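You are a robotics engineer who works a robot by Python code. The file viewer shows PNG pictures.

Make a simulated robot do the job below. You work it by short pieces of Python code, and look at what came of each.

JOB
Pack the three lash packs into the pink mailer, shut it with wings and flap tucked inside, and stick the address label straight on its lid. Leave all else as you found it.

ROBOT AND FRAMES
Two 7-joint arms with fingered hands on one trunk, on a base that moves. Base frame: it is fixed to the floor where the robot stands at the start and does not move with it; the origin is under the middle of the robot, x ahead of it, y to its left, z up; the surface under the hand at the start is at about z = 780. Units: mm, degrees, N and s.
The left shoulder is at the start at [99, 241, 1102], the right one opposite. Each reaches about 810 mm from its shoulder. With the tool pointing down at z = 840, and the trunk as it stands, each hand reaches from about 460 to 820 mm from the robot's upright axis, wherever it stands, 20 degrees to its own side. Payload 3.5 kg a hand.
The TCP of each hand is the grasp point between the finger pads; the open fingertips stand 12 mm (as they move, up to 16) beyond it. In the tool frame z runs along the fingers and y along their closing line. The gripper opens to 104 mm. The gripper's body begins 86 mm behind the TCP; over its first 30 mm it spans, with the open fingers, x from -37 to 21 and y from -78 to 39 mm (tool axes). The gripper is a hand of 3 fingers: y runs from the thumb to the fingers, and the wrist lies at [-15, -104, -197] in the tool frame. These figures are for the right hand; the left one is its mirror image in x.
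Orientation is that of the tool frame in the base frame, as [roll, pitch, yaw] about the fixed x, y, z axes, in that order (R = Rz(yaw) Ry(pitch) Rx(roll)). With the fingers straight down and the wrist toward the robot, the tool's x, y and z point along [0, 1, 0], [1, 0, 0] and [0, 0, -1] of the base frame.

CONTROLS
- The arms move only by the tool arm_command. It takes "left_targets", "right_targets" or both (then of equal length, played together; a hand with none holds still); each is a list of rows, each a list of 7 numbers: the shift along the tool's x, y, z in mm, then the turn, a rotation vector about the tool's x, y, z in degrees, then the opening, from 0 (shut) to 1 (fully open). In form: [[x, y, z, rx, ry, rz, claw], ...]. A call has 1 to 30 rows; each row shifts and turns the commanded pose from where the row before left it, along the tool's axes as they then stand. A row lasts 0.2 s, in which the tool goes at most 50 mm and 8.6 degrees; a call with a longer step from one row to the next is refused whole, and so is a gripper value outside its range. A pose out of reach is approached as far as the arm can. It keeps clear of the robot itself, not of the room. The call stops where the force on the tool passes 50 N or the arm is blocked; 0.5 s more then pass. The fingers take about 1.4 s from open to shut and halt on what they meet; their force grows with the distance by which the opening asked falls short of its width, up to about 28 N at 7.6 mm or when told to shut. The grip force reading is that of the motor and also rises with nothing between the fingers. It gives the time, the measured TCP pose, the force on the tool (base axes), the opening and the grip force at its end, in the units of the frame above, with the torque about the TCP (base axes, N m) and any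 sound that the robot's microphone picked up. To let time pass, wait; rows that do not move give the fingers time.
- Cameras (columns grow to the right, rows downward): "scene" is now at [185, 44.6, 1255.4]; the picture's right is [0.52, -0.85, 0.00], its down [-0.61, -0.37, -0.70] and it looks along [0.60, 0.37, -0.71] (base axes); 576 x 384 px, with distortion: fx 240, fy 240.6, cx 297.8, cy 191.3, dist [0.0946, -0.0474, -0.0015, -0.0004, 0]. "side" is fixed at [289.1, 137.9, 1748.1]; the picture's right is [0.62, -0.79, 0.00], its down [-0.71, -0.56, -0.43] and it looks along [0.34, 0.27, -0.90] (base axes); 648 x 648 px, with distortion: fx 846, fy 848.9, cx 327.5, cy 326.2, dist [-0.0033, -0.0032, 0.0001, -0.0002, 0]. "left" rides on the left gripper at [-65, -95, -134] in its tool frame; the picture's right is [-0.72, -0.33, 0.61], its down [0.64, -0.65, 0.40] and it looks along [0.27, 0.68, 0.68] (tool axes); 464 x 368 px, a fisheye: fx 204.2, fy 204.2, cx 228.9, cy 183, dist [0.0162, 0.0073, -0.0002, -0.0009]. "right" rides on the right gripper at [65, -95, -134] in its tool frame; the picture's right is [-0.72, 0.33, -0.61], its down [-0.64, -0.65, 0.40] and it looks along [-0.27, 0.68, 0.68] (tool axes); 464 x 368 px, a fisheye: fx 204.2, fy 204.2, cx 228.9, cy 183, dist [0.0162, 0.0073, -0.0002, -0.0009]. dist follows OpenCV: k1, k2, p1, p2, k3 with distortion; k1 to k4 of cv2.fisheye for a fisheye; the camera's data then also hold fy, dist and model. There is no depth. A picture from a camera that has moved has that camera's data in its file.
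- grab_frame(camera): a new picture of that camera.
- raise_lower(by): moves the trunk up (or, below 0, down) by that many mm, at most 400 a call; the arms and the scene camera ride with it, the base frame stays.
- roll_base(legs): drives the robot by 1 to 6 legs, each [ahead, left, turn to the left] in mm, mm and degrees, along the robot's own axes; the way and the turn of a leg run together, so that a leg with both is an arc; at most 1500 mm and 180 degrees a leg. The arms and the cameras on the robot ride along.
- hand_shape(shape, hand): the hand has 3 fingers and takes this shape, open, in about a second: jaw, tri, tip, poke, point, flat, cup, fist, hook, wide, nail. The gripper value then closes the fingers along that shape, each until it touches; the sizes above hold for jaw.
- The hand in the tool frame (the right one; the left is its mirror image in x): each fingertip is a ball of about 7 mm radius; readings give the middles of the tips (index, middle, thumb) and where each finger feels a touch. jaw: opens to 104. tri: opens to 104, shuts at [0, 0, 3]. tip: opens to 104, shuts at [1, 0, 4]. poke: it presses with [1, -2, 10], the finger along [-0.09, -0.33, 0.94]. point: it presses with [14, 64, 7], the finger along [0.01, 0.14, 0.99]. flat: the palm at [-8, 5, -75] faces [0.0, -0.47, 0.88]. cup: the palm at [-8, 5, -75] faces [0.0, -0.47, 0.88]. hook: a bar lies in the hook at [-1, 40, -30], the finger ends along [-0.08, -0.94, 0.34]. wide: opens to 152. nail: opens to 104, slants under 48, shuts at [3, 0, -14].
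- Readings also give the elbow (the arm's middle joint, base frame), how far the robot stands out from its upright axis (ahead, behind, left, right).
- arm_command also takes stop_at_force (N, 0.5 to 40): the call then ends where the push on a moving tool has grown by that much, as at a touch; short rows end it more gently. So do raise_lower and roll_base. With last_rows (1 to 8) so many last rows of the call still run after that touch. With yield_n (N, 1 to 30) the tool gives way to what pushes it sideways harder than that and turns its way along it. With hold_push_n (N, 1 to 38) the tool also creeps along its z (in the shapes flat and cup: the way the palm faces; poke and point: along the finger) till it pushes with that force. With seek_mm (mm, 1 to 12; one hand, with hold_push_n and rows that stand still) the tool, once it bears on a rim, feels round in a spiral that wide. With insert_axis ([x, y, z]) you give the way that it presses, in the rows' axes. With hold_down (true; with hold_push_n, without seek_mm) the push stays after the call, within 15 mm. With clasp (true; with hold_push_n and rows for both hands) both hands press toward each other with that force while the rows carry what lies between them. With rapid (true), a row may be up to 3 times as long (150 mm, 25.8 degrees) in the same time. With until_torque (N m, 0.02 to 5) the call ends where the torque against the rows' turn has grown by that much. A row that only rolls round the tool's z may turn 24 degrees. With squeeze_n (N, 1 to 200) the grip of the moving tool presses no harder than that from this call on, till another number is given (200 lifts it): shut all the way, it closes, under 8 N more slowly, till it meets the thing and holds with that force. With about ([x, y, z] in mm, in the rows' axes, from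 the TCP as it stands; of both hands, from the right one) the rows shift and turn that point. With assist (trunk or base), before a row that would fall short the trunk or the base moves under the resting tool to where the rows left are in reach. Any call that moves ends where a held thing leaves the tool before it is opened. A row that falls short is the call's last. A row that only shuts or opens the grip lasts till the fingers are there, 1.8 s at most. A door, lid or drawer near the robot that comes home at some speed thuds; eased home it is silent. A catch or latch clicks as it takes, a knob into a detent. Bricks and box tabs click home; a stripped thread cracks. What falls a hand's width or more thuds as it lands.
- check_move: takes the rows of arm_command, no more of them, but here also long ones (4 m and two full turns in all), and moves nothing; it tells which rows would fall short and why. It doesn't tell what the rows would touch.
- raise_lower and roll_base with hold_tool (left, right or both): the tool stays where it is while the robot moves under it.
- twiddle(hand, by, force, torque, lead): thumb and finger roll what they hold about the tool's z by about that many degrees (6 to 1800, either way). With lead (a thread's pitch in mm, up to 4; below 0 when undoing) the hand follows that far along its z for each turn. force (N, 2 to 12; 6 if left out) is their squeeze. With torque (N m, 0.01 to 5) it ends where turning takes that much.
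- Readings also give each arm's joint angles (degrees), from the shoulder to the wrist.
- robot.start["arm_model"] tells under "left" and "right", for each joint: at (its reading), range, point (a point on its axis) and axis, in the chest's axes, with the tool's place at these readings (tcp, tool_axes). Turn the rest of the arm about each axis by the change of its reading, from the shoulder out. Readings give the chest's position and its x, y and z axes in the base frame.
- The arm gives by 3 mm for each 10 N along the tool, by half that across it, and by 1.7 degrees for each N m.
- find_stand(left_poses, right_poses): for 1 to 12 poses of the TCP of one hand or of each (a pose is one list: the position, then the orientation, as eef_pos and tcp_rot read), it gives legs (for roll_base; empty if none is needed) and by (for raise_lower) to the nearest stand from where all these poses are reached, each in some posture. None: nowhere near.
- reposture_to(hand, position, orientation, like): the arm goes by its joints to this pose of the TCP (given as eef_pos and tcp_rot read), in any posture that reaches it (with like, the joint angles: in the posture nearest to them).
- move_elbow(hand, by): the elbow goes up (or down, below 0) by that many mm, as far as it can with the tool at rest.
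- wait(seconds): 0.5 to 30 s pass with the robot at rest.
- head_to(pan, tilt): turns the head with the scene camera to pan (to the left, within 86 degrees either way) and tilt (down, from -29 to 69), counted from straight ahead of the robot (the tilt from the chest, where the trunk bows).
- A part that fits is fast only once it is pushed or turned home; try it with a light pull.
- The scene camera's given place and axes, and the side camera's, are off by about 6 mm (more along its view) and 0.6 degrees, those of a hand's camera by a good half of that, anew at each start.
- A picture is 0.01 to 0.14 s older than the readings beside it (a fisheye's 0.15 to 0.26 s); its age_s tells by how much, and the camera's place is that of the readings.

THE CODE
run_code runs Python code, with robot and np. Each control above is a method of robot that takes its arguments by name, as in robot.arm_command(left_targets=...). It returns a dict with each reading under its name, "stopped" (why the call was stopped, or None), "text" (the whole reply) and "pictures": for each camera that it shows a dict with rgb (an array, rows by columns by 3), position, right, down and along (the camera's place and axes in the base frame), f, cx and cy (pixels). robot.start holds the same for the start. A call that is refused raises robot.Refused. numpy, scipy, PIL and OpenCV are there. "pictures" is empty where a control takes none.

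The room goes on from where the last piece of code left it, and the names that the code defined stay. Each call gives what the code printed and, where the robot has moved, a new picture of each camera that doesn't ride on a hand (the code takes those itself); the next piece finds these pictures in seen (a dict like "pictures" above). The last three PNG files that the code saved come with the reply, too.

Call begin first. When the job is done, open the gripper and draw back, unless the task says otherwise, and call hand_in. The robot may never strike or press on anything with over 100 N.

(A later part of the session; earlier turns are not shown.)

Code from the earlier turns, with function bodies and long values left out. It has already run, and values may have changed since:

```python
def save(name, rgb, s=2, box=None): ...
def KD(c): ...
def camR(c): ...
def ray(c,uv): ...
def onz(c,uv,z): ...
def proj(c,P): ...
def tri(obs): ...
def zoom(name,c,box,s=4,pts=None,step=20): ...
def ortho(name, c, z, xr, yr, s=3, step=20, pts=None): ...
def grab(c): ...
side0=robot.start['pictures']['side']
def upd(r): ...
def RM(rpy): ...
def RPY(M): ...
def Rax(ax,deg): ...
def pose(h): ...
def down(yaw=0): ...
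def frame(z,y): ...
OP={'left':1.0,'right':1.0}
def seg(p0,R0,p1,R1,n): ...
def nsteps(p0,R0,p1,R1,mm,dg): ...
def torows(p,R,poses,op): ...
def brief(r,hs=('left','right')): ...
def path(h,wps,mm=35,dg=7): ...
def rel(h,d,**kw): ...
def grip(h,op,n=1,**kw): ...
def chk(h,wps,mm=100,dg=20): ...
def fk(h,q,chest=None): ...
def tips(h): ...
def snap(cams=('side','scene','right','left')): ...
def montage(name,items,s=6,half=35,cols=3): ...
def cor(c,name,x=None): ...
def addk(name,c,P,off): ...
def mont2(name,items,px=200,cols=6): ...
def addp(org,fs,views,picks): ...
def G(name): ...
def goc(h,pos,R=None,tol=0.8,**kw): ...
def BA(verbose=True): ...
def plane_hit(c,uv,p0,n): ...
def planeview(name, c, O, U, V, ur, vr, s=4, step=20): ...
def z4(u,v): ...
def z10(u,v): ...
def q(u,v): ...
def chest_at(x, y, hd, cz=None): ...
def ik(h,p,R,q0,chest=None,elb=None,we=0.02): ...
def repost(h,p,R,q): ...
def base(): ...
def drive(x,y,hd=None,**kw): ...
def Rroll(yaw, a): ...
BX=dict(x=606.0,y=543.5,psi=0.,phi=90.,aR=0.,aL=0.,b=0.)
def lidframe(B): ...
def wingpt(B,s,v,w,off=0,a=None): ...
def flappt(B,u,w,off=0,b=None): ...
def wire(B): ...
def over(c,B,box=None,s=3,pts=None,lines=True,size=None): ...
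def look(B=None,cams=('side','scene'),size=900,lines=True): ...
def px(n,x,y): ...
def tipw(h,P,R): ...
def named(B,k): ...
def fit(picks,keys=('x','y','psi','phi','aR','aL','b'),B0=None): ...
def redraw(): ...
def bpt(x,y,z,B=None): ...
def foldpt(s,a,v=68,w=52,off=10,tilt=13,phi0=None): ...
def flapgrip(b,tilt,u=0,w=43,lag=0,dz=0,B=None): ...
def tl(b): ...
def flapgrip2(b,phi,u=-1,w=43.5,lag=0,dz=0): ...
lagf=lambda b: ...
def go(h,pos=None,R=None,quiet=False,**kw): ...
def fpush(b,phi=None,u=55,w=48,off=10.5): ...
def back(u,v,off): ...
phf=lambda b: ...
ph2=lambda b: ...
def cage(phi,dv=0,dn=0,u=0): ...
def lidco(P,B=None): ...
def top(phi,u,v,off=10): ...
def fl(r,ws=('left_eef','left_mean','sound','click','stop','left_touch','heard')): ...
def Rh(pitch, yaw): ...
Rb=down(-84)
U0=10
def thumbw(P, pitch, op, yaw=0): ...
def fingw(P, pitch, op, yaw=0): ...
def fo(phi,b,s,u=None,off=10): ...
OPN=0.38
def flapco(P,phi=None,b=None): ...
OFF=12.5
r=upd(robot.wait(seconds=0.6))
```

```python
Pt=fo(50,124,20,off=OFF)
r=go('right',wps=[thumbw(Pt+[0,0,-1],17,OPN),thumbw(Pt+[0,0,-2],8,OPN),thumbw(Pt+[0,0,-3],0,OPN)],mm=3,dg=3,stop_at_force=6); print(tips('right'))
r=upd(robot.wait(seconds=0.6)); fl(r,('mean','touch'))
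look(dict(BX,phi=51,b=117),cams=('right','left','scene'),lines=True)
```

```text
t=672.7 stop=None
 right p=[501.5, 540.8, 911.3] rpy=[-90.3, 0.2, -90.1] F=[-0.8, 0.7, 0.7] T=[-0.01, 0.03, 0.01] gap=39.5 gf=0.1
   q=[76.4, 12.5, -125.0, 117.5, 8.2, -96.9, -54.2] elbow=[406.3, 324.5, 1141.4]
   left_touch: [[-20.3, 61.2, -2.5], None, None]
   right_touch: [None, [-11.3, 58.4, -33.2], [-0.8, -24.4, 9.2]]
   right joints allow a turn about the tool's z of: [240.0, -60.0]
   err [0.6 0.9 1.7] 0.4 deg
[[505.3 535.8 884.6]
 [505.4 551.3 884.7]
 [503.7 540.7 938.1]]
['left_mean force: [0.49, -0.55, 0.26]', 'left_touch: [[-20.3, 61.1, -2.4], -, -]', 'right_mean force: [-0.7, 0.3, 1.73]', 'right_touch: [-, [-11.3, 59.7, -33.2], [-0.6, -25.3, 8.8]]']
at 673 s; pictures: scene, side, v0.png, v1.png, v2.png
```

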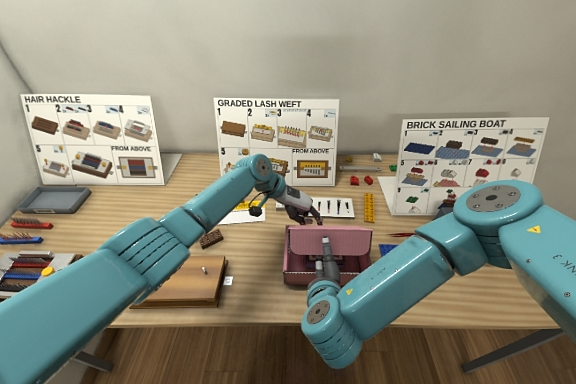

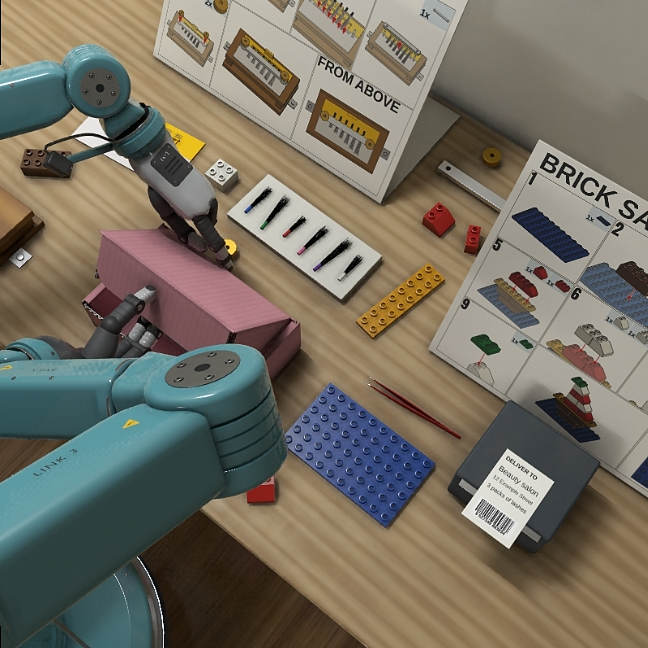

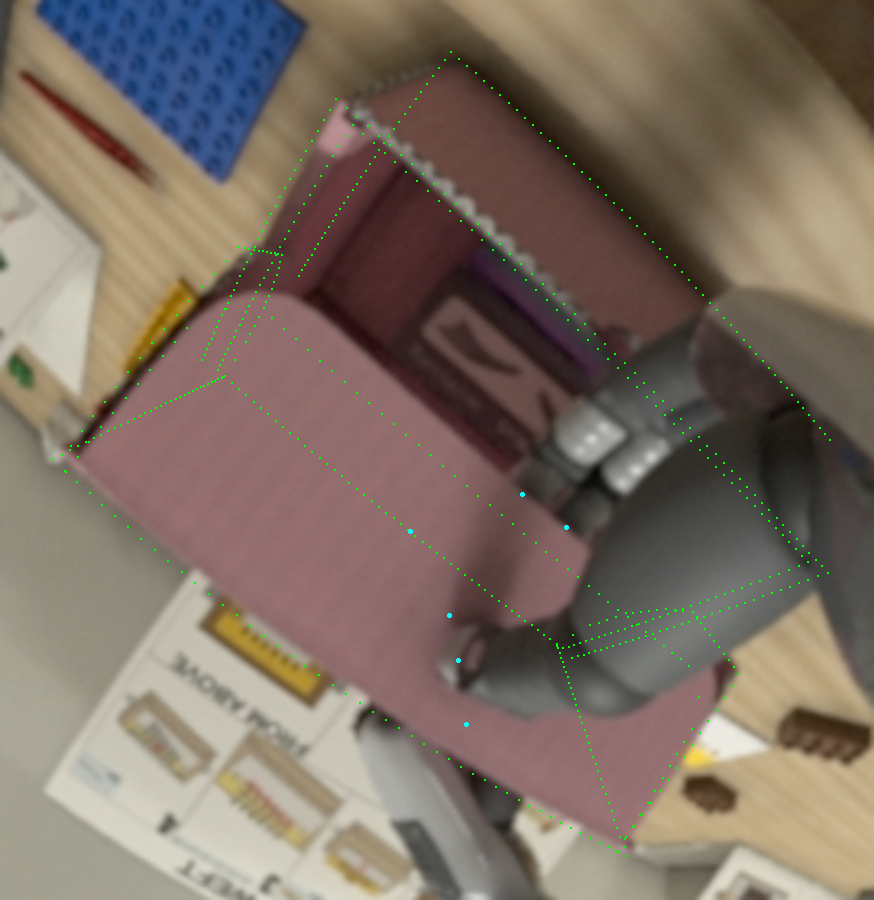

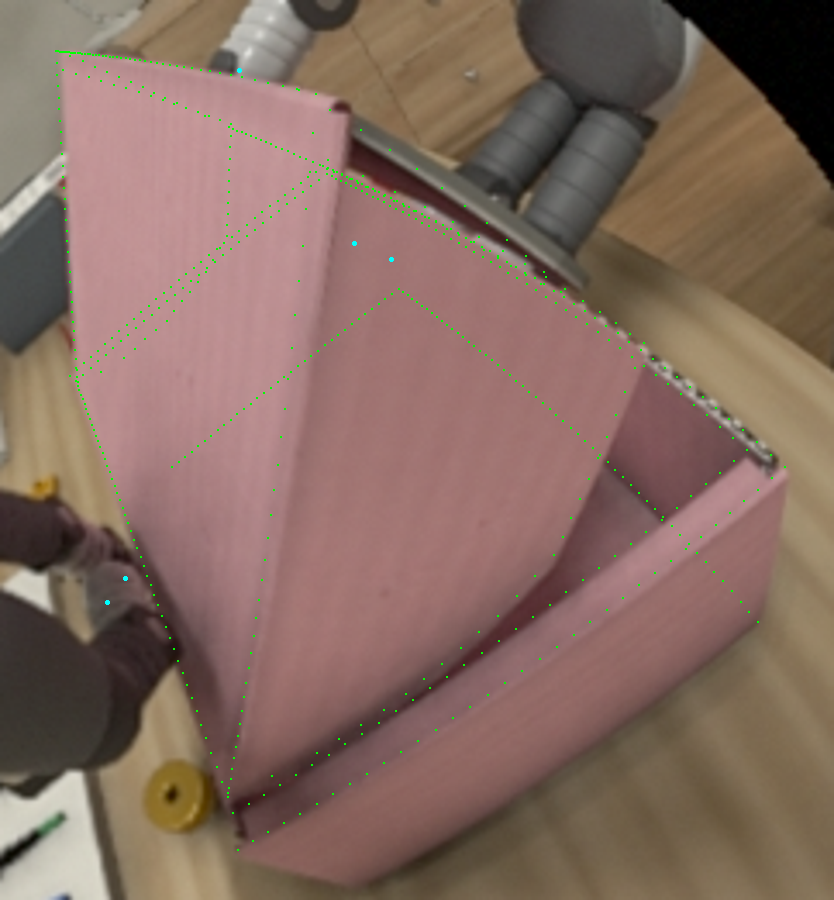

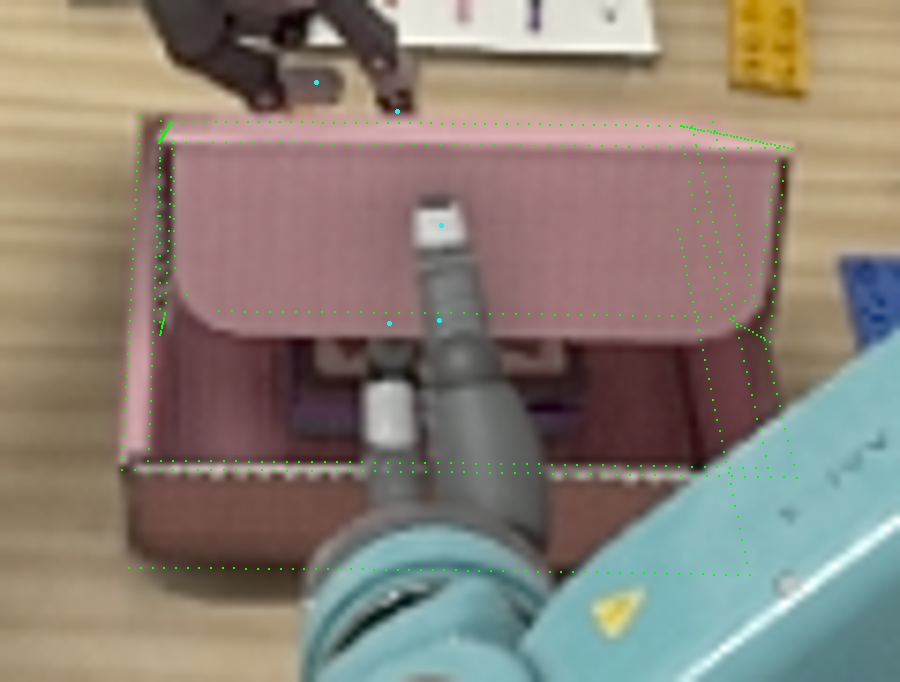

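```python
r=go('right',wps=[fingw([504,542.5,890],1,OPN),fingw([499,542.5,895],2,OPN),fingw([492,542.5,895],4,OPN)],mm=2.5,dg=3,stop_at_force=6); print(tips('right'))
r=upd(robot.wait(seconds=0.8)); fl(r,('mean','touch'))
look(dict(BX,phi=46,b=104),cams=('right','left','side'),lines=True)
```

```text
t=675.5 stop=None
 right p=[489.8, 540.3, 920.6] rpy=[-93.7, -0.2, -90.3] F=[-0.5, 0.3, -0.4] T=[-0.04, -0.02, 0.01] gap=38.0 gf=0.1
   q=[77.2, 13.4, -122.7, 121.2, 12.5, -98.3, -55.5] elbow=[405.1, 322.5, 1146.5]
   right_touch: [[7.5, 27.7, -12.1], None, None]
   right joints allow a turn about the tool's z of: [250.0, -70.0]
   err [ 0.1  0.4 -1. ] 0.4 deg
[[491.9 535.1 893.7]
 [492.1 551.4 893. ]
 [495.3 539.5 948.9]]
['left_mean force: [0.25, 0.07, 0.16]', 'right_mean force: [-0.04, 0.14, -0.38]', 'right_touch: [[7.8, 27.5, -12.3], -, -]']
at 676 s; pictures: scene, side, v0.png, v1.png, v2.png
```

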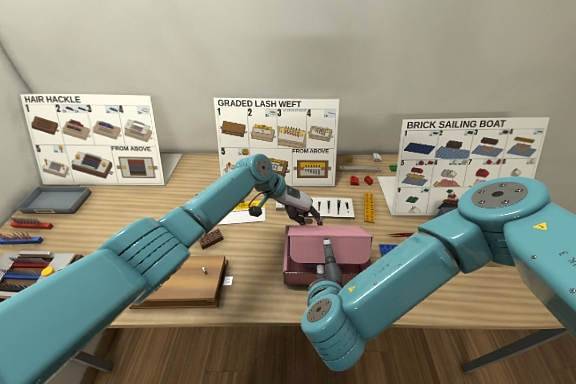

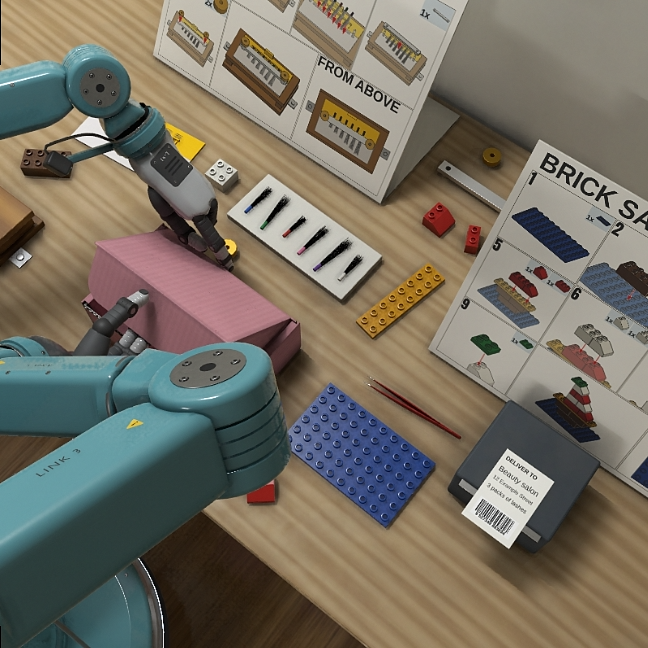

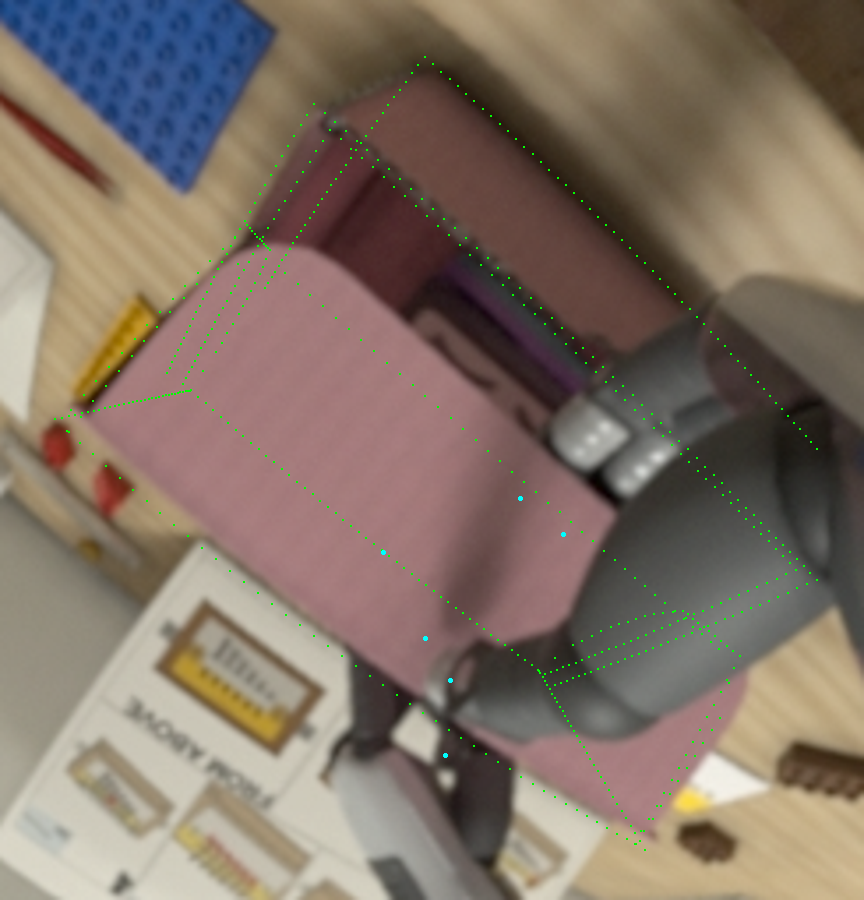

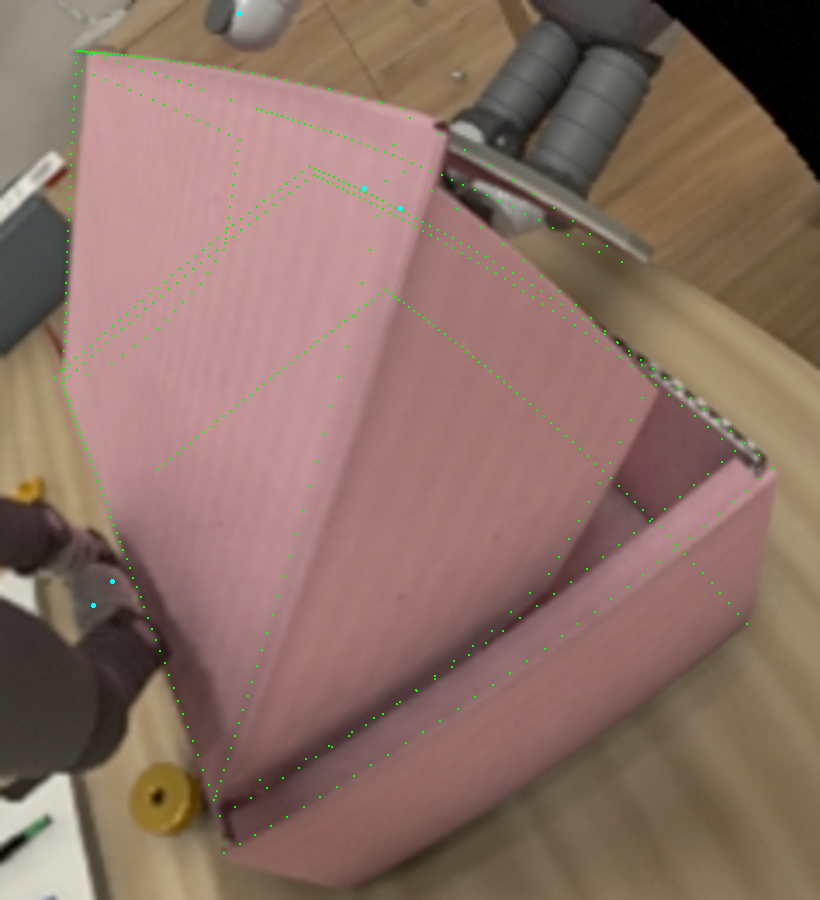

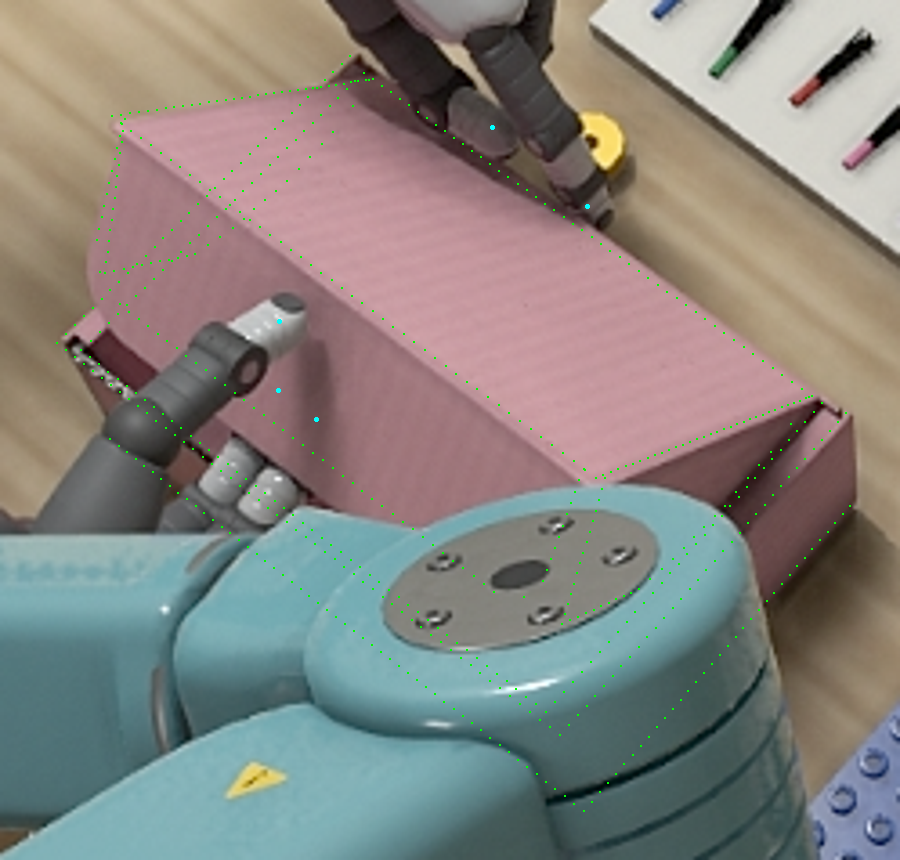

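```python
def go2(wl,wr,**kw):
    rows={}
    for h,w in (('left',wl),('right',wr)):
        p,Q=pose(h); rows[h+'_targets']=torows(p,Q,w,OP[h])
    r=upd(robot.arm_command(**rows,**kw)); brief(r,('left','right')); return r
Pb=tips('left')[0]
r=go('left',wps=[tipw('left',Pb+[6,0,10],Rb),tipw('left',Pb+[6,5,60],Rb),tipw('left',top(44.5,U0+8,110,40),Rb),tipw('left',top(44.5,U0+8,120,13),Rb)],mm=12)
print(tips('left'),top(44.5,U0+8,120,13))
tt=np.linspace(0,1,29)[1:]
K=np.array([0,.2,.45,.72,1.]); PH=[44.5,38,30,22,18]; BB=[97,80,60,42,26]; SS=[54.8,51,48,47,47]; OO=[-17,-14,-11,-9,-8.5]; PT=[4,6,10,14,18]; VV=[120,119,118,117,117]
def stage(t):
    ph,b,s_,o,pt,v=[np.interp(t,K,a) for a in (PH,BB,SS,OO,PT,VV)]
    return tipw('left',top(ph,U0+8,v,10.5),Rb),fingw(fo(ph,b,s_,u=U0+3,off=o),pt,OPN)
chk('right',[stage(t)[1] for t in K])
look(dict(BX,phi=44.5,b=97),cams=('left','side'),lines=True)
```

```text
t=680.4 stop=None
 left p=[537.4, 610.7, 946.6] rpy=[-179.9, 0.4, 6.0] F=[-0.1, 0.4, -0.9] T=[-0.01, 0.03, -0.03] gap=0.1 gf=0.0
   q=[52.2, 14.9, -47.7, 89.6, 65.3, -79.9, -32.4] elbow=[352.5, 908.4, 1064.1]
   right_touch: [[8.0, 26.7, -11.7], None, None]
   left joints allow a turn about the tool's z of: [90.0, -110.0]
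   err [-1.6 -0.3  0.3] 0.4 deg
[[ 530.6  546.   946.9]
 [ 547.   618.6 1003.2]
 [ 524.3  578.7  973.5]] [531.  547.8 946.9]
right hand would fall short: row 4 (row 4: the arm would meet the robot's body; short by 11.0 mm and 3.0 degrees; the last pose is in reach with the trunk moved by 50.0 mm; with assist the robot looks for a place from which the rows are in reach)
right fingertips at the last pose, as now bent (base frame): [[433.0, 532.0, 880.0], [433.0, 550.0, 879.0], [449.0, 539.0, 931.0]]
at 680 s; pictures: scene, side, v0.png, v1.png
```

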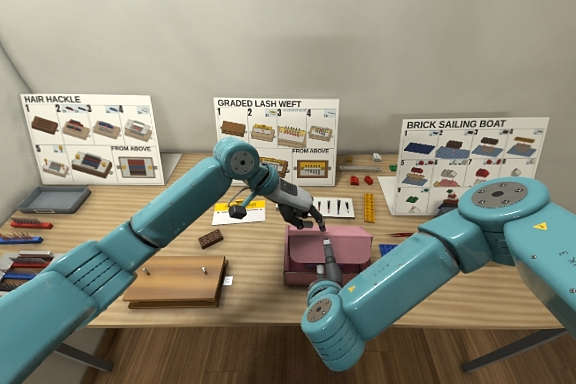

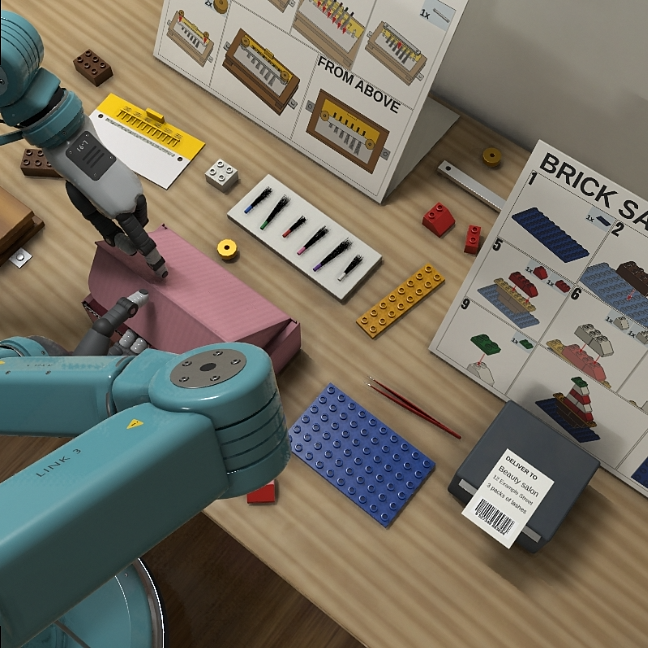

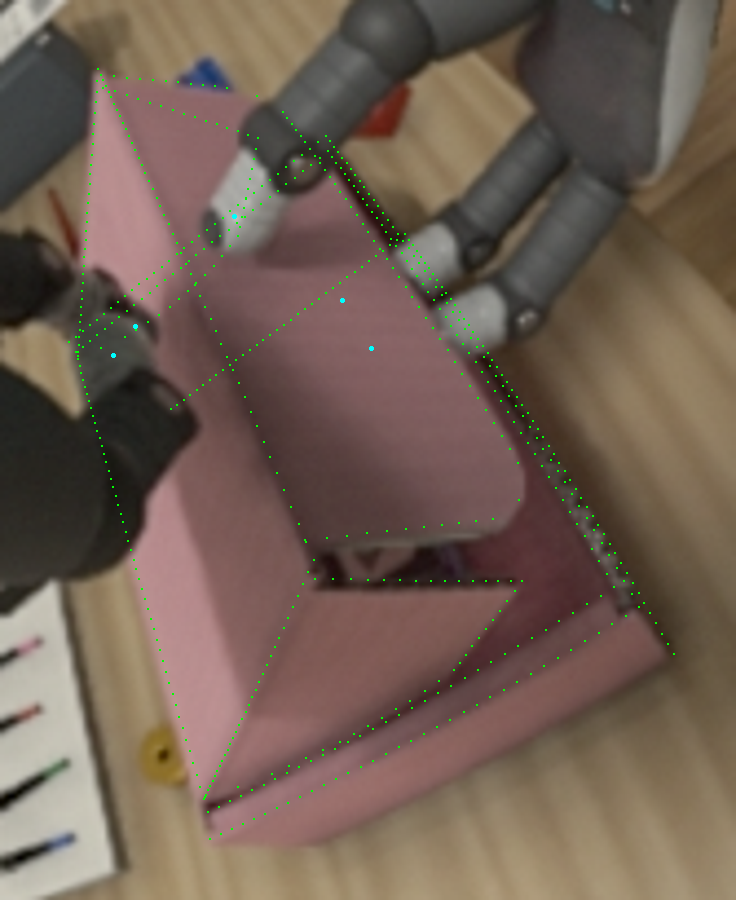

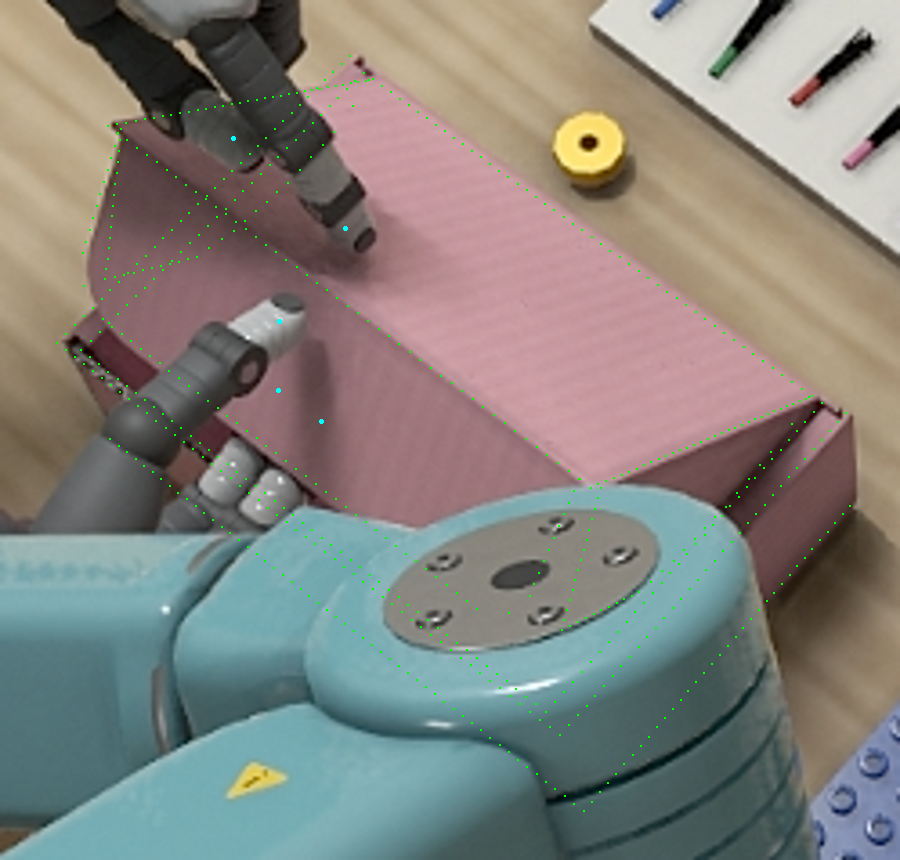

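```python
PT=[4,7,13,20,27]
chk('right',[stage(t)[1] for t in K])
ts=np.linspace(0,0.5,17)[1:]
r=go2([stage(t)[0] for t in ts],[stage(t)[1] for t in ts],stop_at_force=8)
r=upd(robot.wait(seconds=0.8)); fl(r,('mean','touch'))
print(tips('left')[0],tips('right'))
look(dict(BX,phi=np.interp(.5,K,PH),b=np.interp(.5,K,BB)),cams=('left','side'),lines=True)
```

```text
every row is in reach
right fingertips at the last pose, as now bent (base frame): [[434.0, 532.0, 880.0], [433.0, 550.0, 879.0], [457.0, 539.0, 928.0]]
t=684.2 stop=None
 left p=[518.8, 609.1, 919.5] rpy=[179.6, -0.2, 6.1] F=[1.7, 0.3, 3.3] T=[-0.2, 0.04, 0.09] gap=0.1 gf=0.1
   q=[47.5, 16.5, -49.0, 93.2, 62.8, -76.7, -32.0] elbow=[333.3, 913.2, 1045.8]
 right p=[454.4, 537.5, 911.2] rpy=[-104.3, -0.2, -89.7] F=[-1.0, 0.7, -2.1] T=[0.03, 0.01, -0.02] gap=38.5 gf=0.1
   q=[76.7, 15.5, -118.8, 126.6, 21.7, -96.9, -57.5] elbow=[404.7, 314.8, 1144.6]
   left_touch: [[-17.5, 68.8, 4.6], None, None]
   right_touch: [[6.0, 27.9, -9.3], None, None]
   left joints allow a turn about the tool's z of: [140.0, -120.0]
   right joints allow a turn about the tool's z of: [270.0, -70.0]
['left_mean force: [1.07, -0.96, 3.15]', 'left_touch: [[-18.4, 68.0, 4.6], -, -]', 'right_mean force: [-1.12, 0.86, -2.17]', 'right_touch: [[7.4, 27.3, -8.5], -, -]']
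[511.7 544.3 920.4] [[451.3 530.9 884. ]
 [451.5 548.7 883.6]
 [465.1 536.8 938. ]]
at 685 s; pictures: scene, side, v0.png, v1.png
```

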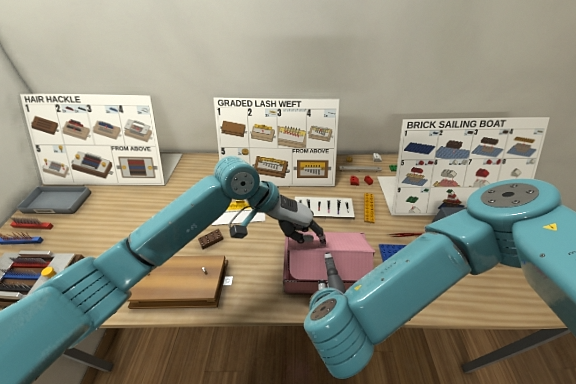

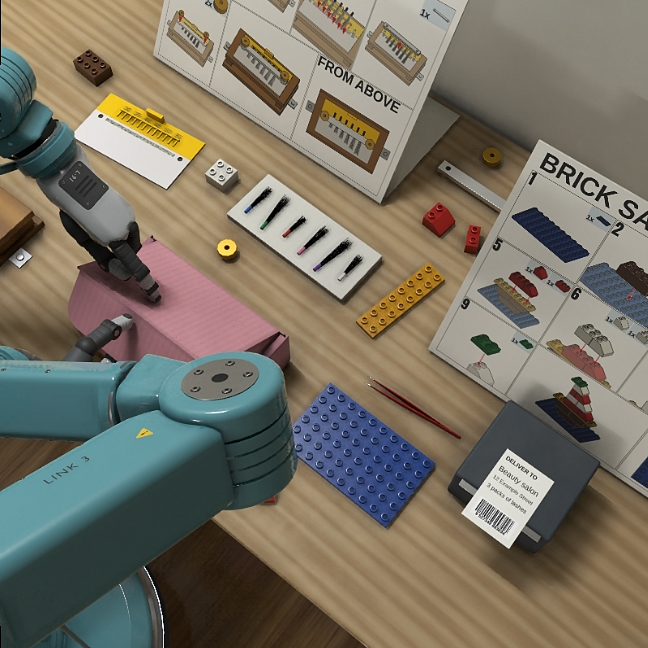

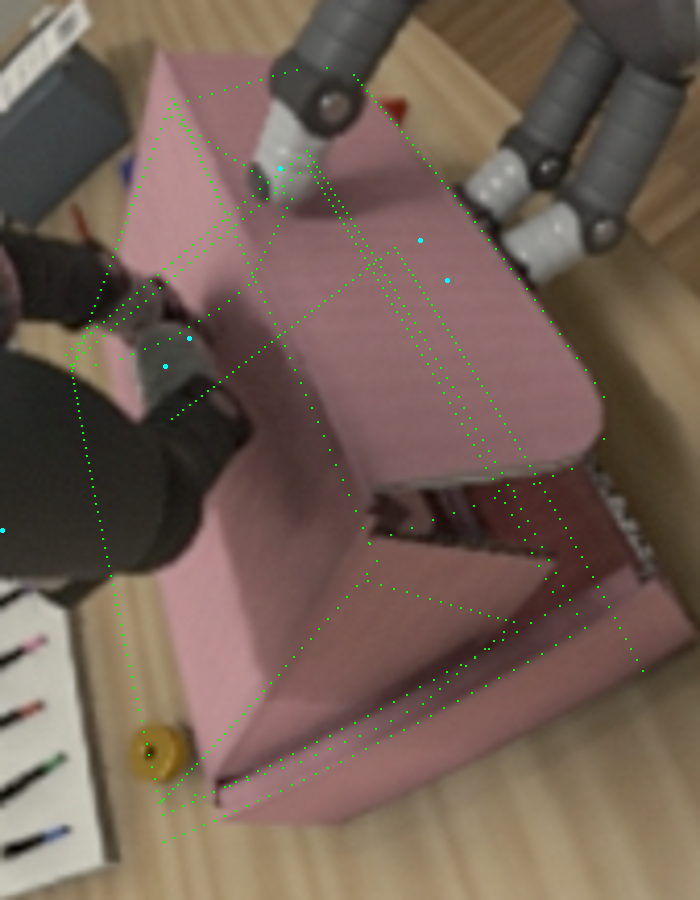

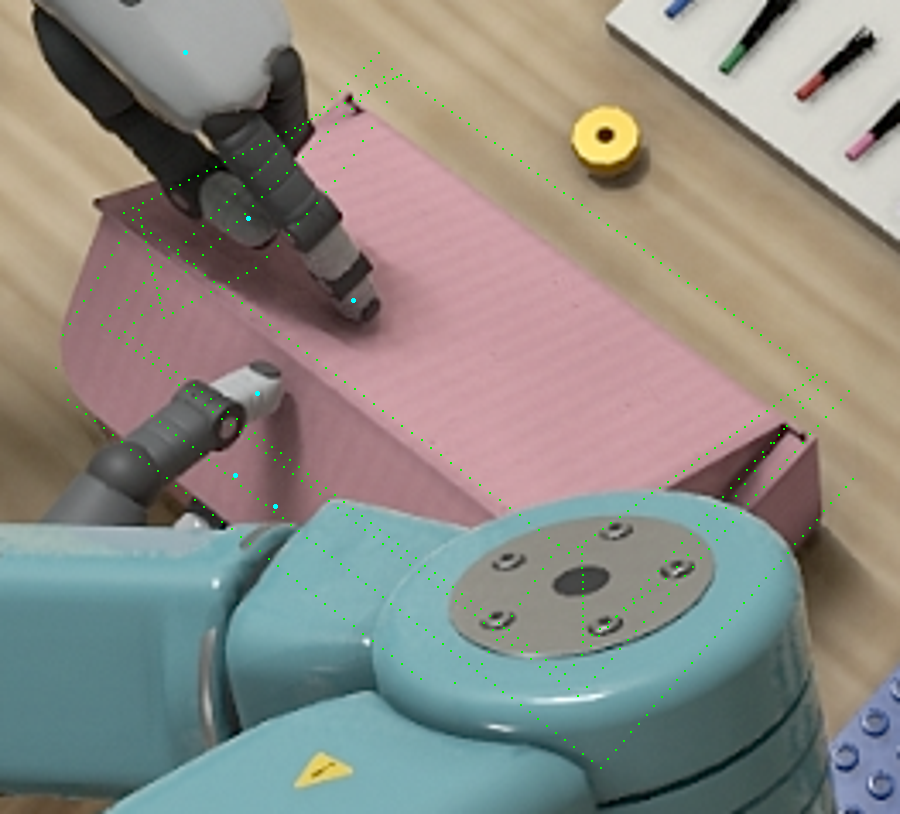

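```python
fit([('side','fl',348,95),('side','fr',818,436),('side','ltl',97,207),('left','ltl',368,490),('left','ltr',160,50),('left','fl',218,814),('left','nl',645,590),('left','nlb',700,632),('left','fL',590,450),('side','fL',66,345)],keys=('x','y','psi','phi','b'))
print('left tip (u,v,n)',lidco(tips('left')[0]),'right',flapco(tips('right')[0]),flapco(tips('right')[1]))
redraw()
c0=cor(side0,'side') if 'cal' not in side0 else side0
zoom('a.png',c0,(60,160,330,460),3)
```

```text
{'x': 586.8, 'y': 527.8, 'psi': -0.5, 'phi': 37.5, 'aR': 90, 'aL': 90, 'b': 87.9} [0.9 1.5 0.9 3.3 0.4 1.7 2.8 1.6 2.3 3.7]
left tip (u,v,n) [[ 15.8 100.4  -7.3]] right [  1.9  58.  -10.1] [ 19.7  58.3 -10.3]
at 685 s; pictures: v2.png, v3.png, a.png
```

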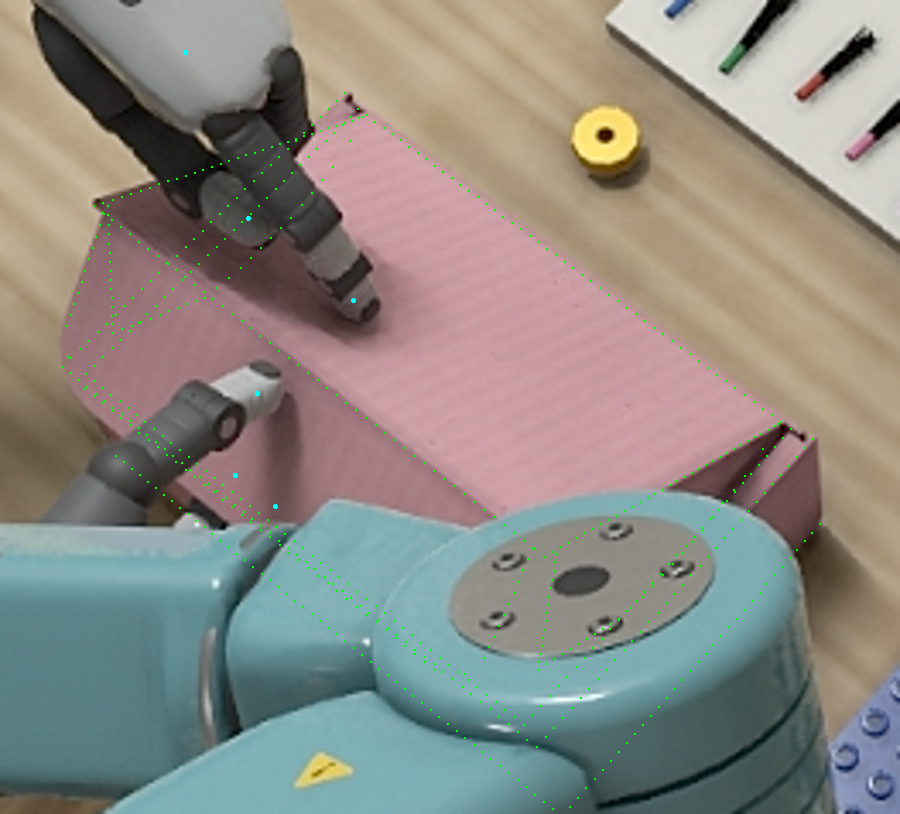

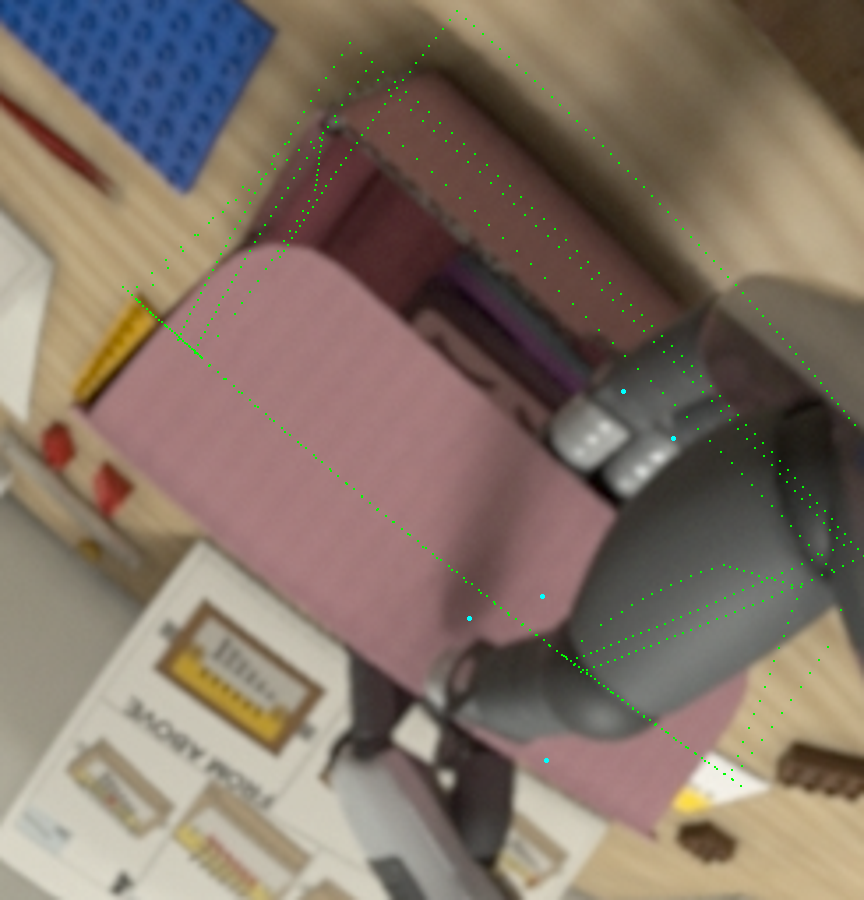

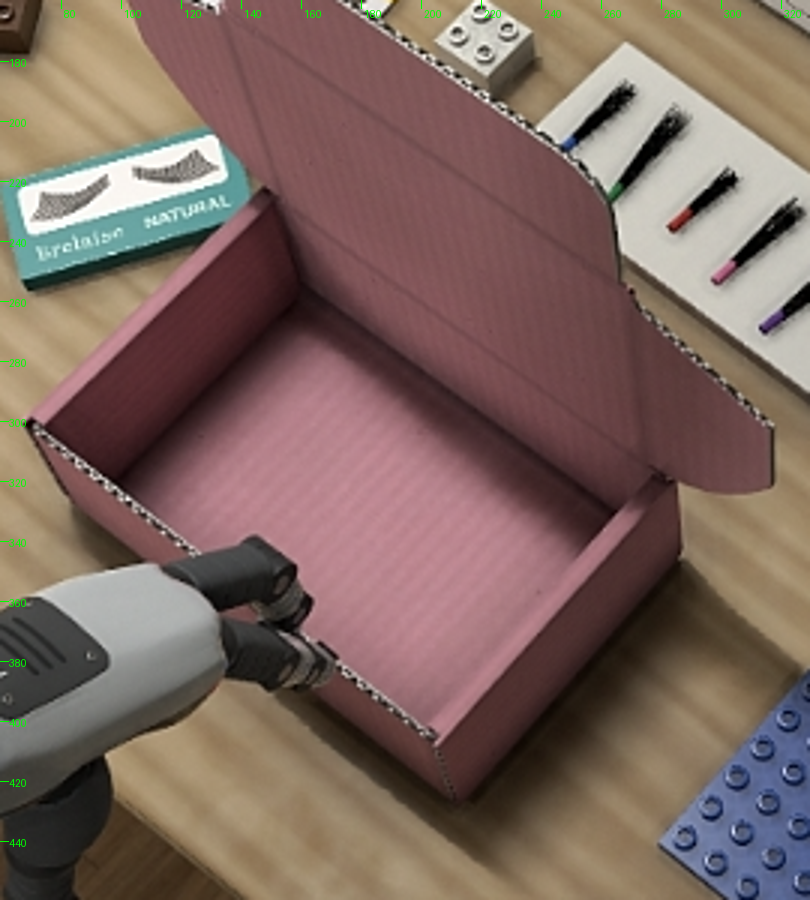

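```python
Pf=tips('right')[:2].mean(0); print(Pf)
wl=[pose('left')]*8
rows=[]
p,Q=pose('right'); ops=np.linspace(OPN,0.30,7)[1:]
poses=[fingw(Pf+[1,0,0],14.3,o) for o in ops]
rows=torows(p,Q,poses,0.3)
for r_,o in zip(rows,ops): r_[6]=float(o)
r=upd(robot.arm_command(right_targets=rows)); OP['right']=0.30; OPN=0.30; brief(r,('right',)); print(tips('right'))
Pl=tips('left')[0]
go('left',wps=[tipw('left',Pl+[8,0,10],Rb),tipw('left',Pl+[40,20,30],Rb),tipw('left',[575,610,950],Rb)],mm=6,quiet=True)
r=upd(robot.wait(seconds=3)); fl(r,('mean','touch'))
look(BX,cams=('left','side'),lines=True)
```

```text
[451.4 539.8 883.8]
t=687.0 stop=None
 right p=[452.2, 538.1, 906.7] rpy=[-104.2, -0.1, -90.6] F=[-0.4, -0.2, -2.2] T=[-0.02, -0.01, -0.04] gap=30.4 gf=0.0
   q=[75.8, 14.9, -118.9, 125.7, 21.4, -97.3, -56.8] elbow=[403.2, 314.8, 1139.4]
   left_touch: [[-18.7, 68.3, 5.0], None, None]
   right_touch: [[7.2, 25.5, -10.7], None, None]
   right joints allow a turn about the tool's z of: [270.0, -70.0]
[[451.  531.5 881.4]
 [450.1 549.5 883.7]
 [461.  538.7 929.5]]
['left_mean force: [-0.04, -0.03, -0.02]', 'right_mean force: [0.05, -0.05, -0.15]', 'right_touch: [[6.3, 22.4, -8.3], -, -]']
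at 695 s; pictures: scene, side, v0.png, v1.png
```

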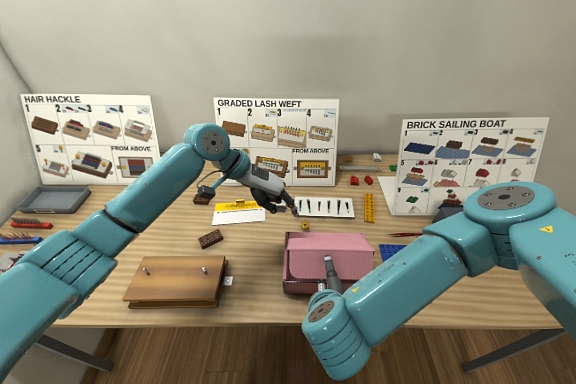

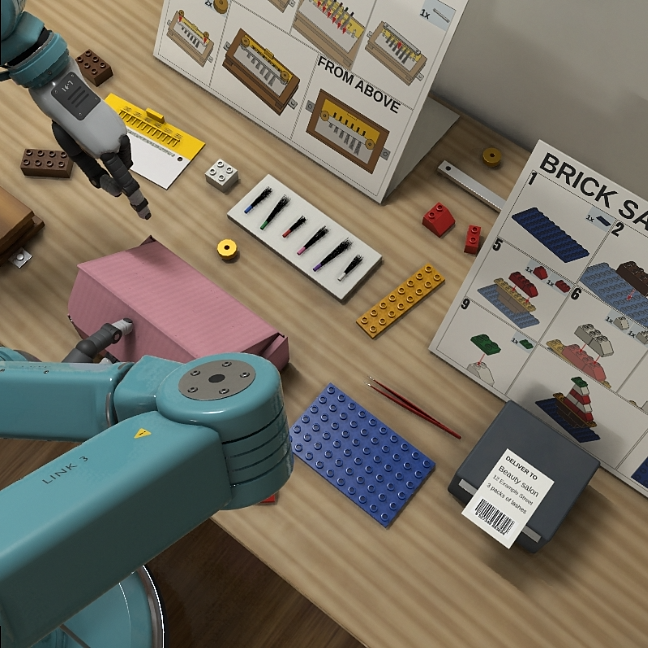

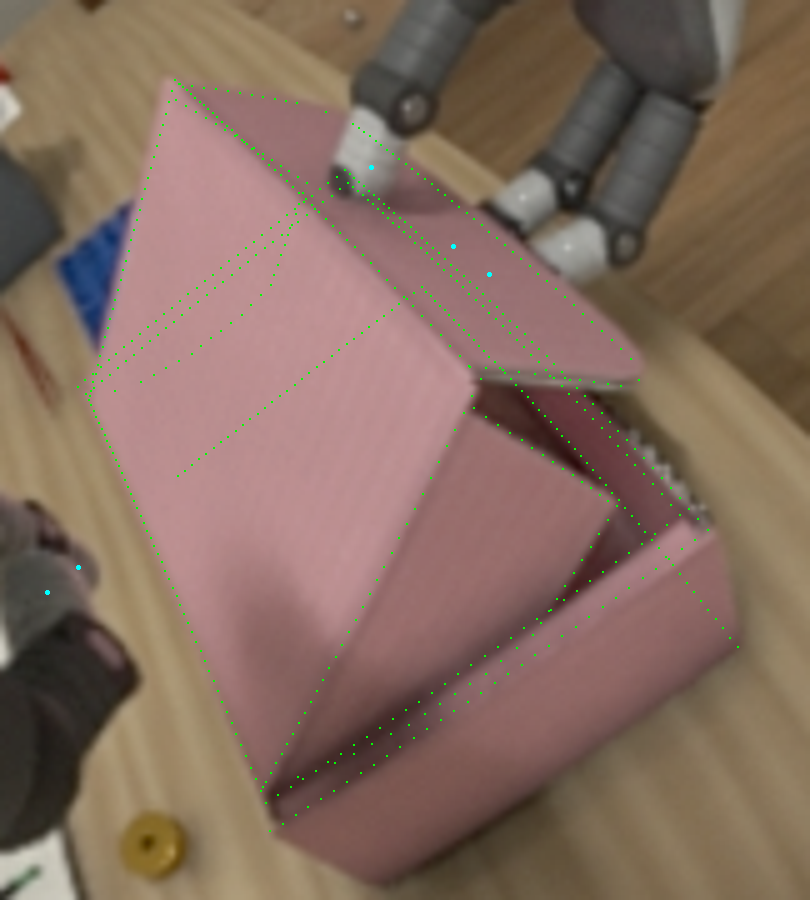

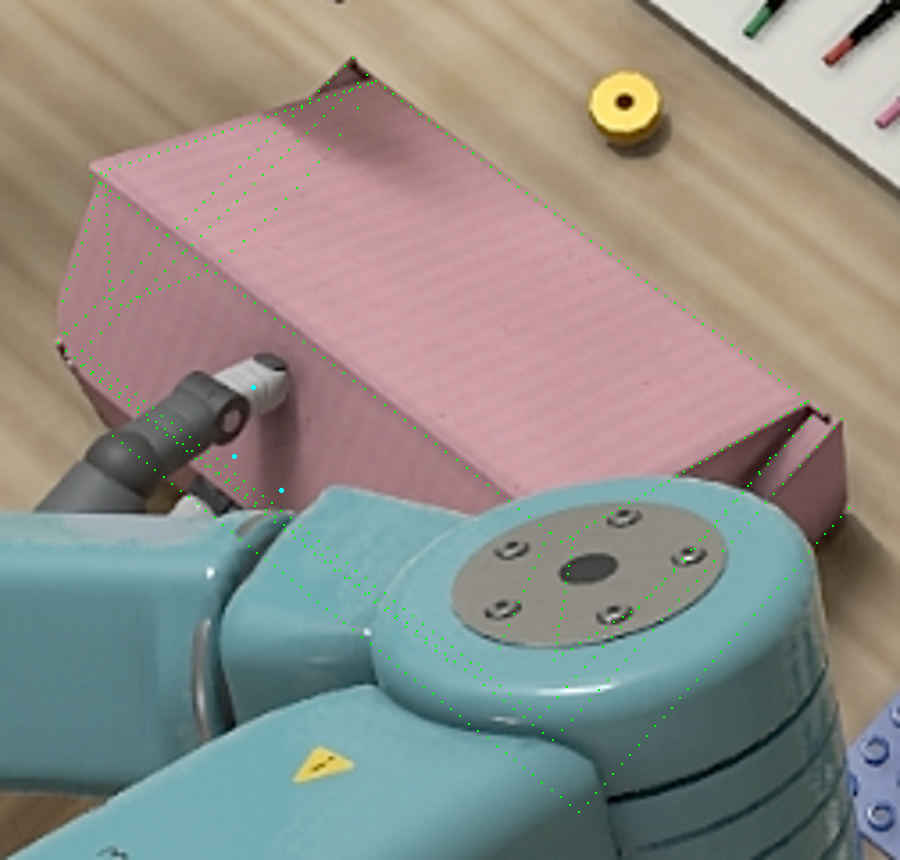

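```python
b_=base(); r=drive(b_[0]-25,b_[1],hold_tool='right'); brief(r,('right',)); print(tips('right'))
BX.update(x=586.3,y=528.3,phi=38.5,b=89)
def cagew(phi,b,dx=0,slack=0,op=0.265,s=50,off=-13):
    th=b-phi
    return fingw(fo(phi,b,s,u=U0+2,off=off)+[dx,0,0],55-th+slack,op)
w=cagew(38.5,89); chk('right',[w,cagew(36,60),cagew(30,35),cagew(24,12)])
p,Q=pose('right'); poses=path('right',[w],mm=1.5,dg=1.5); rows=torows(p,Q,poses,0.3)
for r_,o in zip(rows,np.linspace(0.3,0.265,len(rows)+1)[1:]): r_[6]=float(o)
r=upd(robot.arm_command(right_targets=rows)); OP['right']=OPN=0.265; brief(r,('right',))
r=upd(robot.wait(seconds=1)); fl(r,('mean','touch'))
print([flapco(t) for t in tips('right')])
look(BX,cams=('left','side'),lines=True)
```

```text
base [ 44.3 607.6   0.3] None [567.0, 240.0, 397.0, 370.0]
t=696.2 stop=None
 right p=[452.8, 538.6, 906.4] rpy=[-104.2, -0.1, -90.6] F=[-0.2, -0.2, -0.1] T=[0.01, -0.01, -0.03] gap=32.8 gf=0.0
   q=[77.5, 16.2, -117.7, 122.6, 22.7, -93.0, -59.5] elbow=[379.5, 310.3, 1149.5]
   right_touch: [[7.2, 22.2, -6.6], None, [-0.5, -20.9, 9.5]]
[[451.3 530.7 883. ]
 [450.7 550.  883.4]
 [461.6 539.2 929.2]]
every row is in reach
right fingertips at the last pose, as now bent (base frame): [[410.0, 532.0, 905.0], [410.0, 550.0, 905.0], [453.0, 539.0, 925.0]]
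t=698.0 stop=None
 right p=[456.8, 539.3, 910.6] rpy=[-94.6, 0.1, -90.6] F=[-0.6, 0.0, -0.6] T=[0.01, -0.01, 0.04] gap=24.2 gf=0.1
   q=[75.6, 13.7, -122.6, 121.1, 11.8, -98.3, -55.5] elbow=[379.6, 322.1, 1135.9]
   right joints allow a turn about the tool's z of: [250.0, -70.0]
['left_mean force: [0.0, -0.07, -0.04]', 'right_mean force: [-0.1, 0.11, -0.06]']
[array([  4. ,  48.6, -12.3]), array([ 21. ,  49. , -10.7]), array([ 8.7, 23.1,  9.2])]
at 699 s; pictures: scene, side, v0.png, v1.png
```

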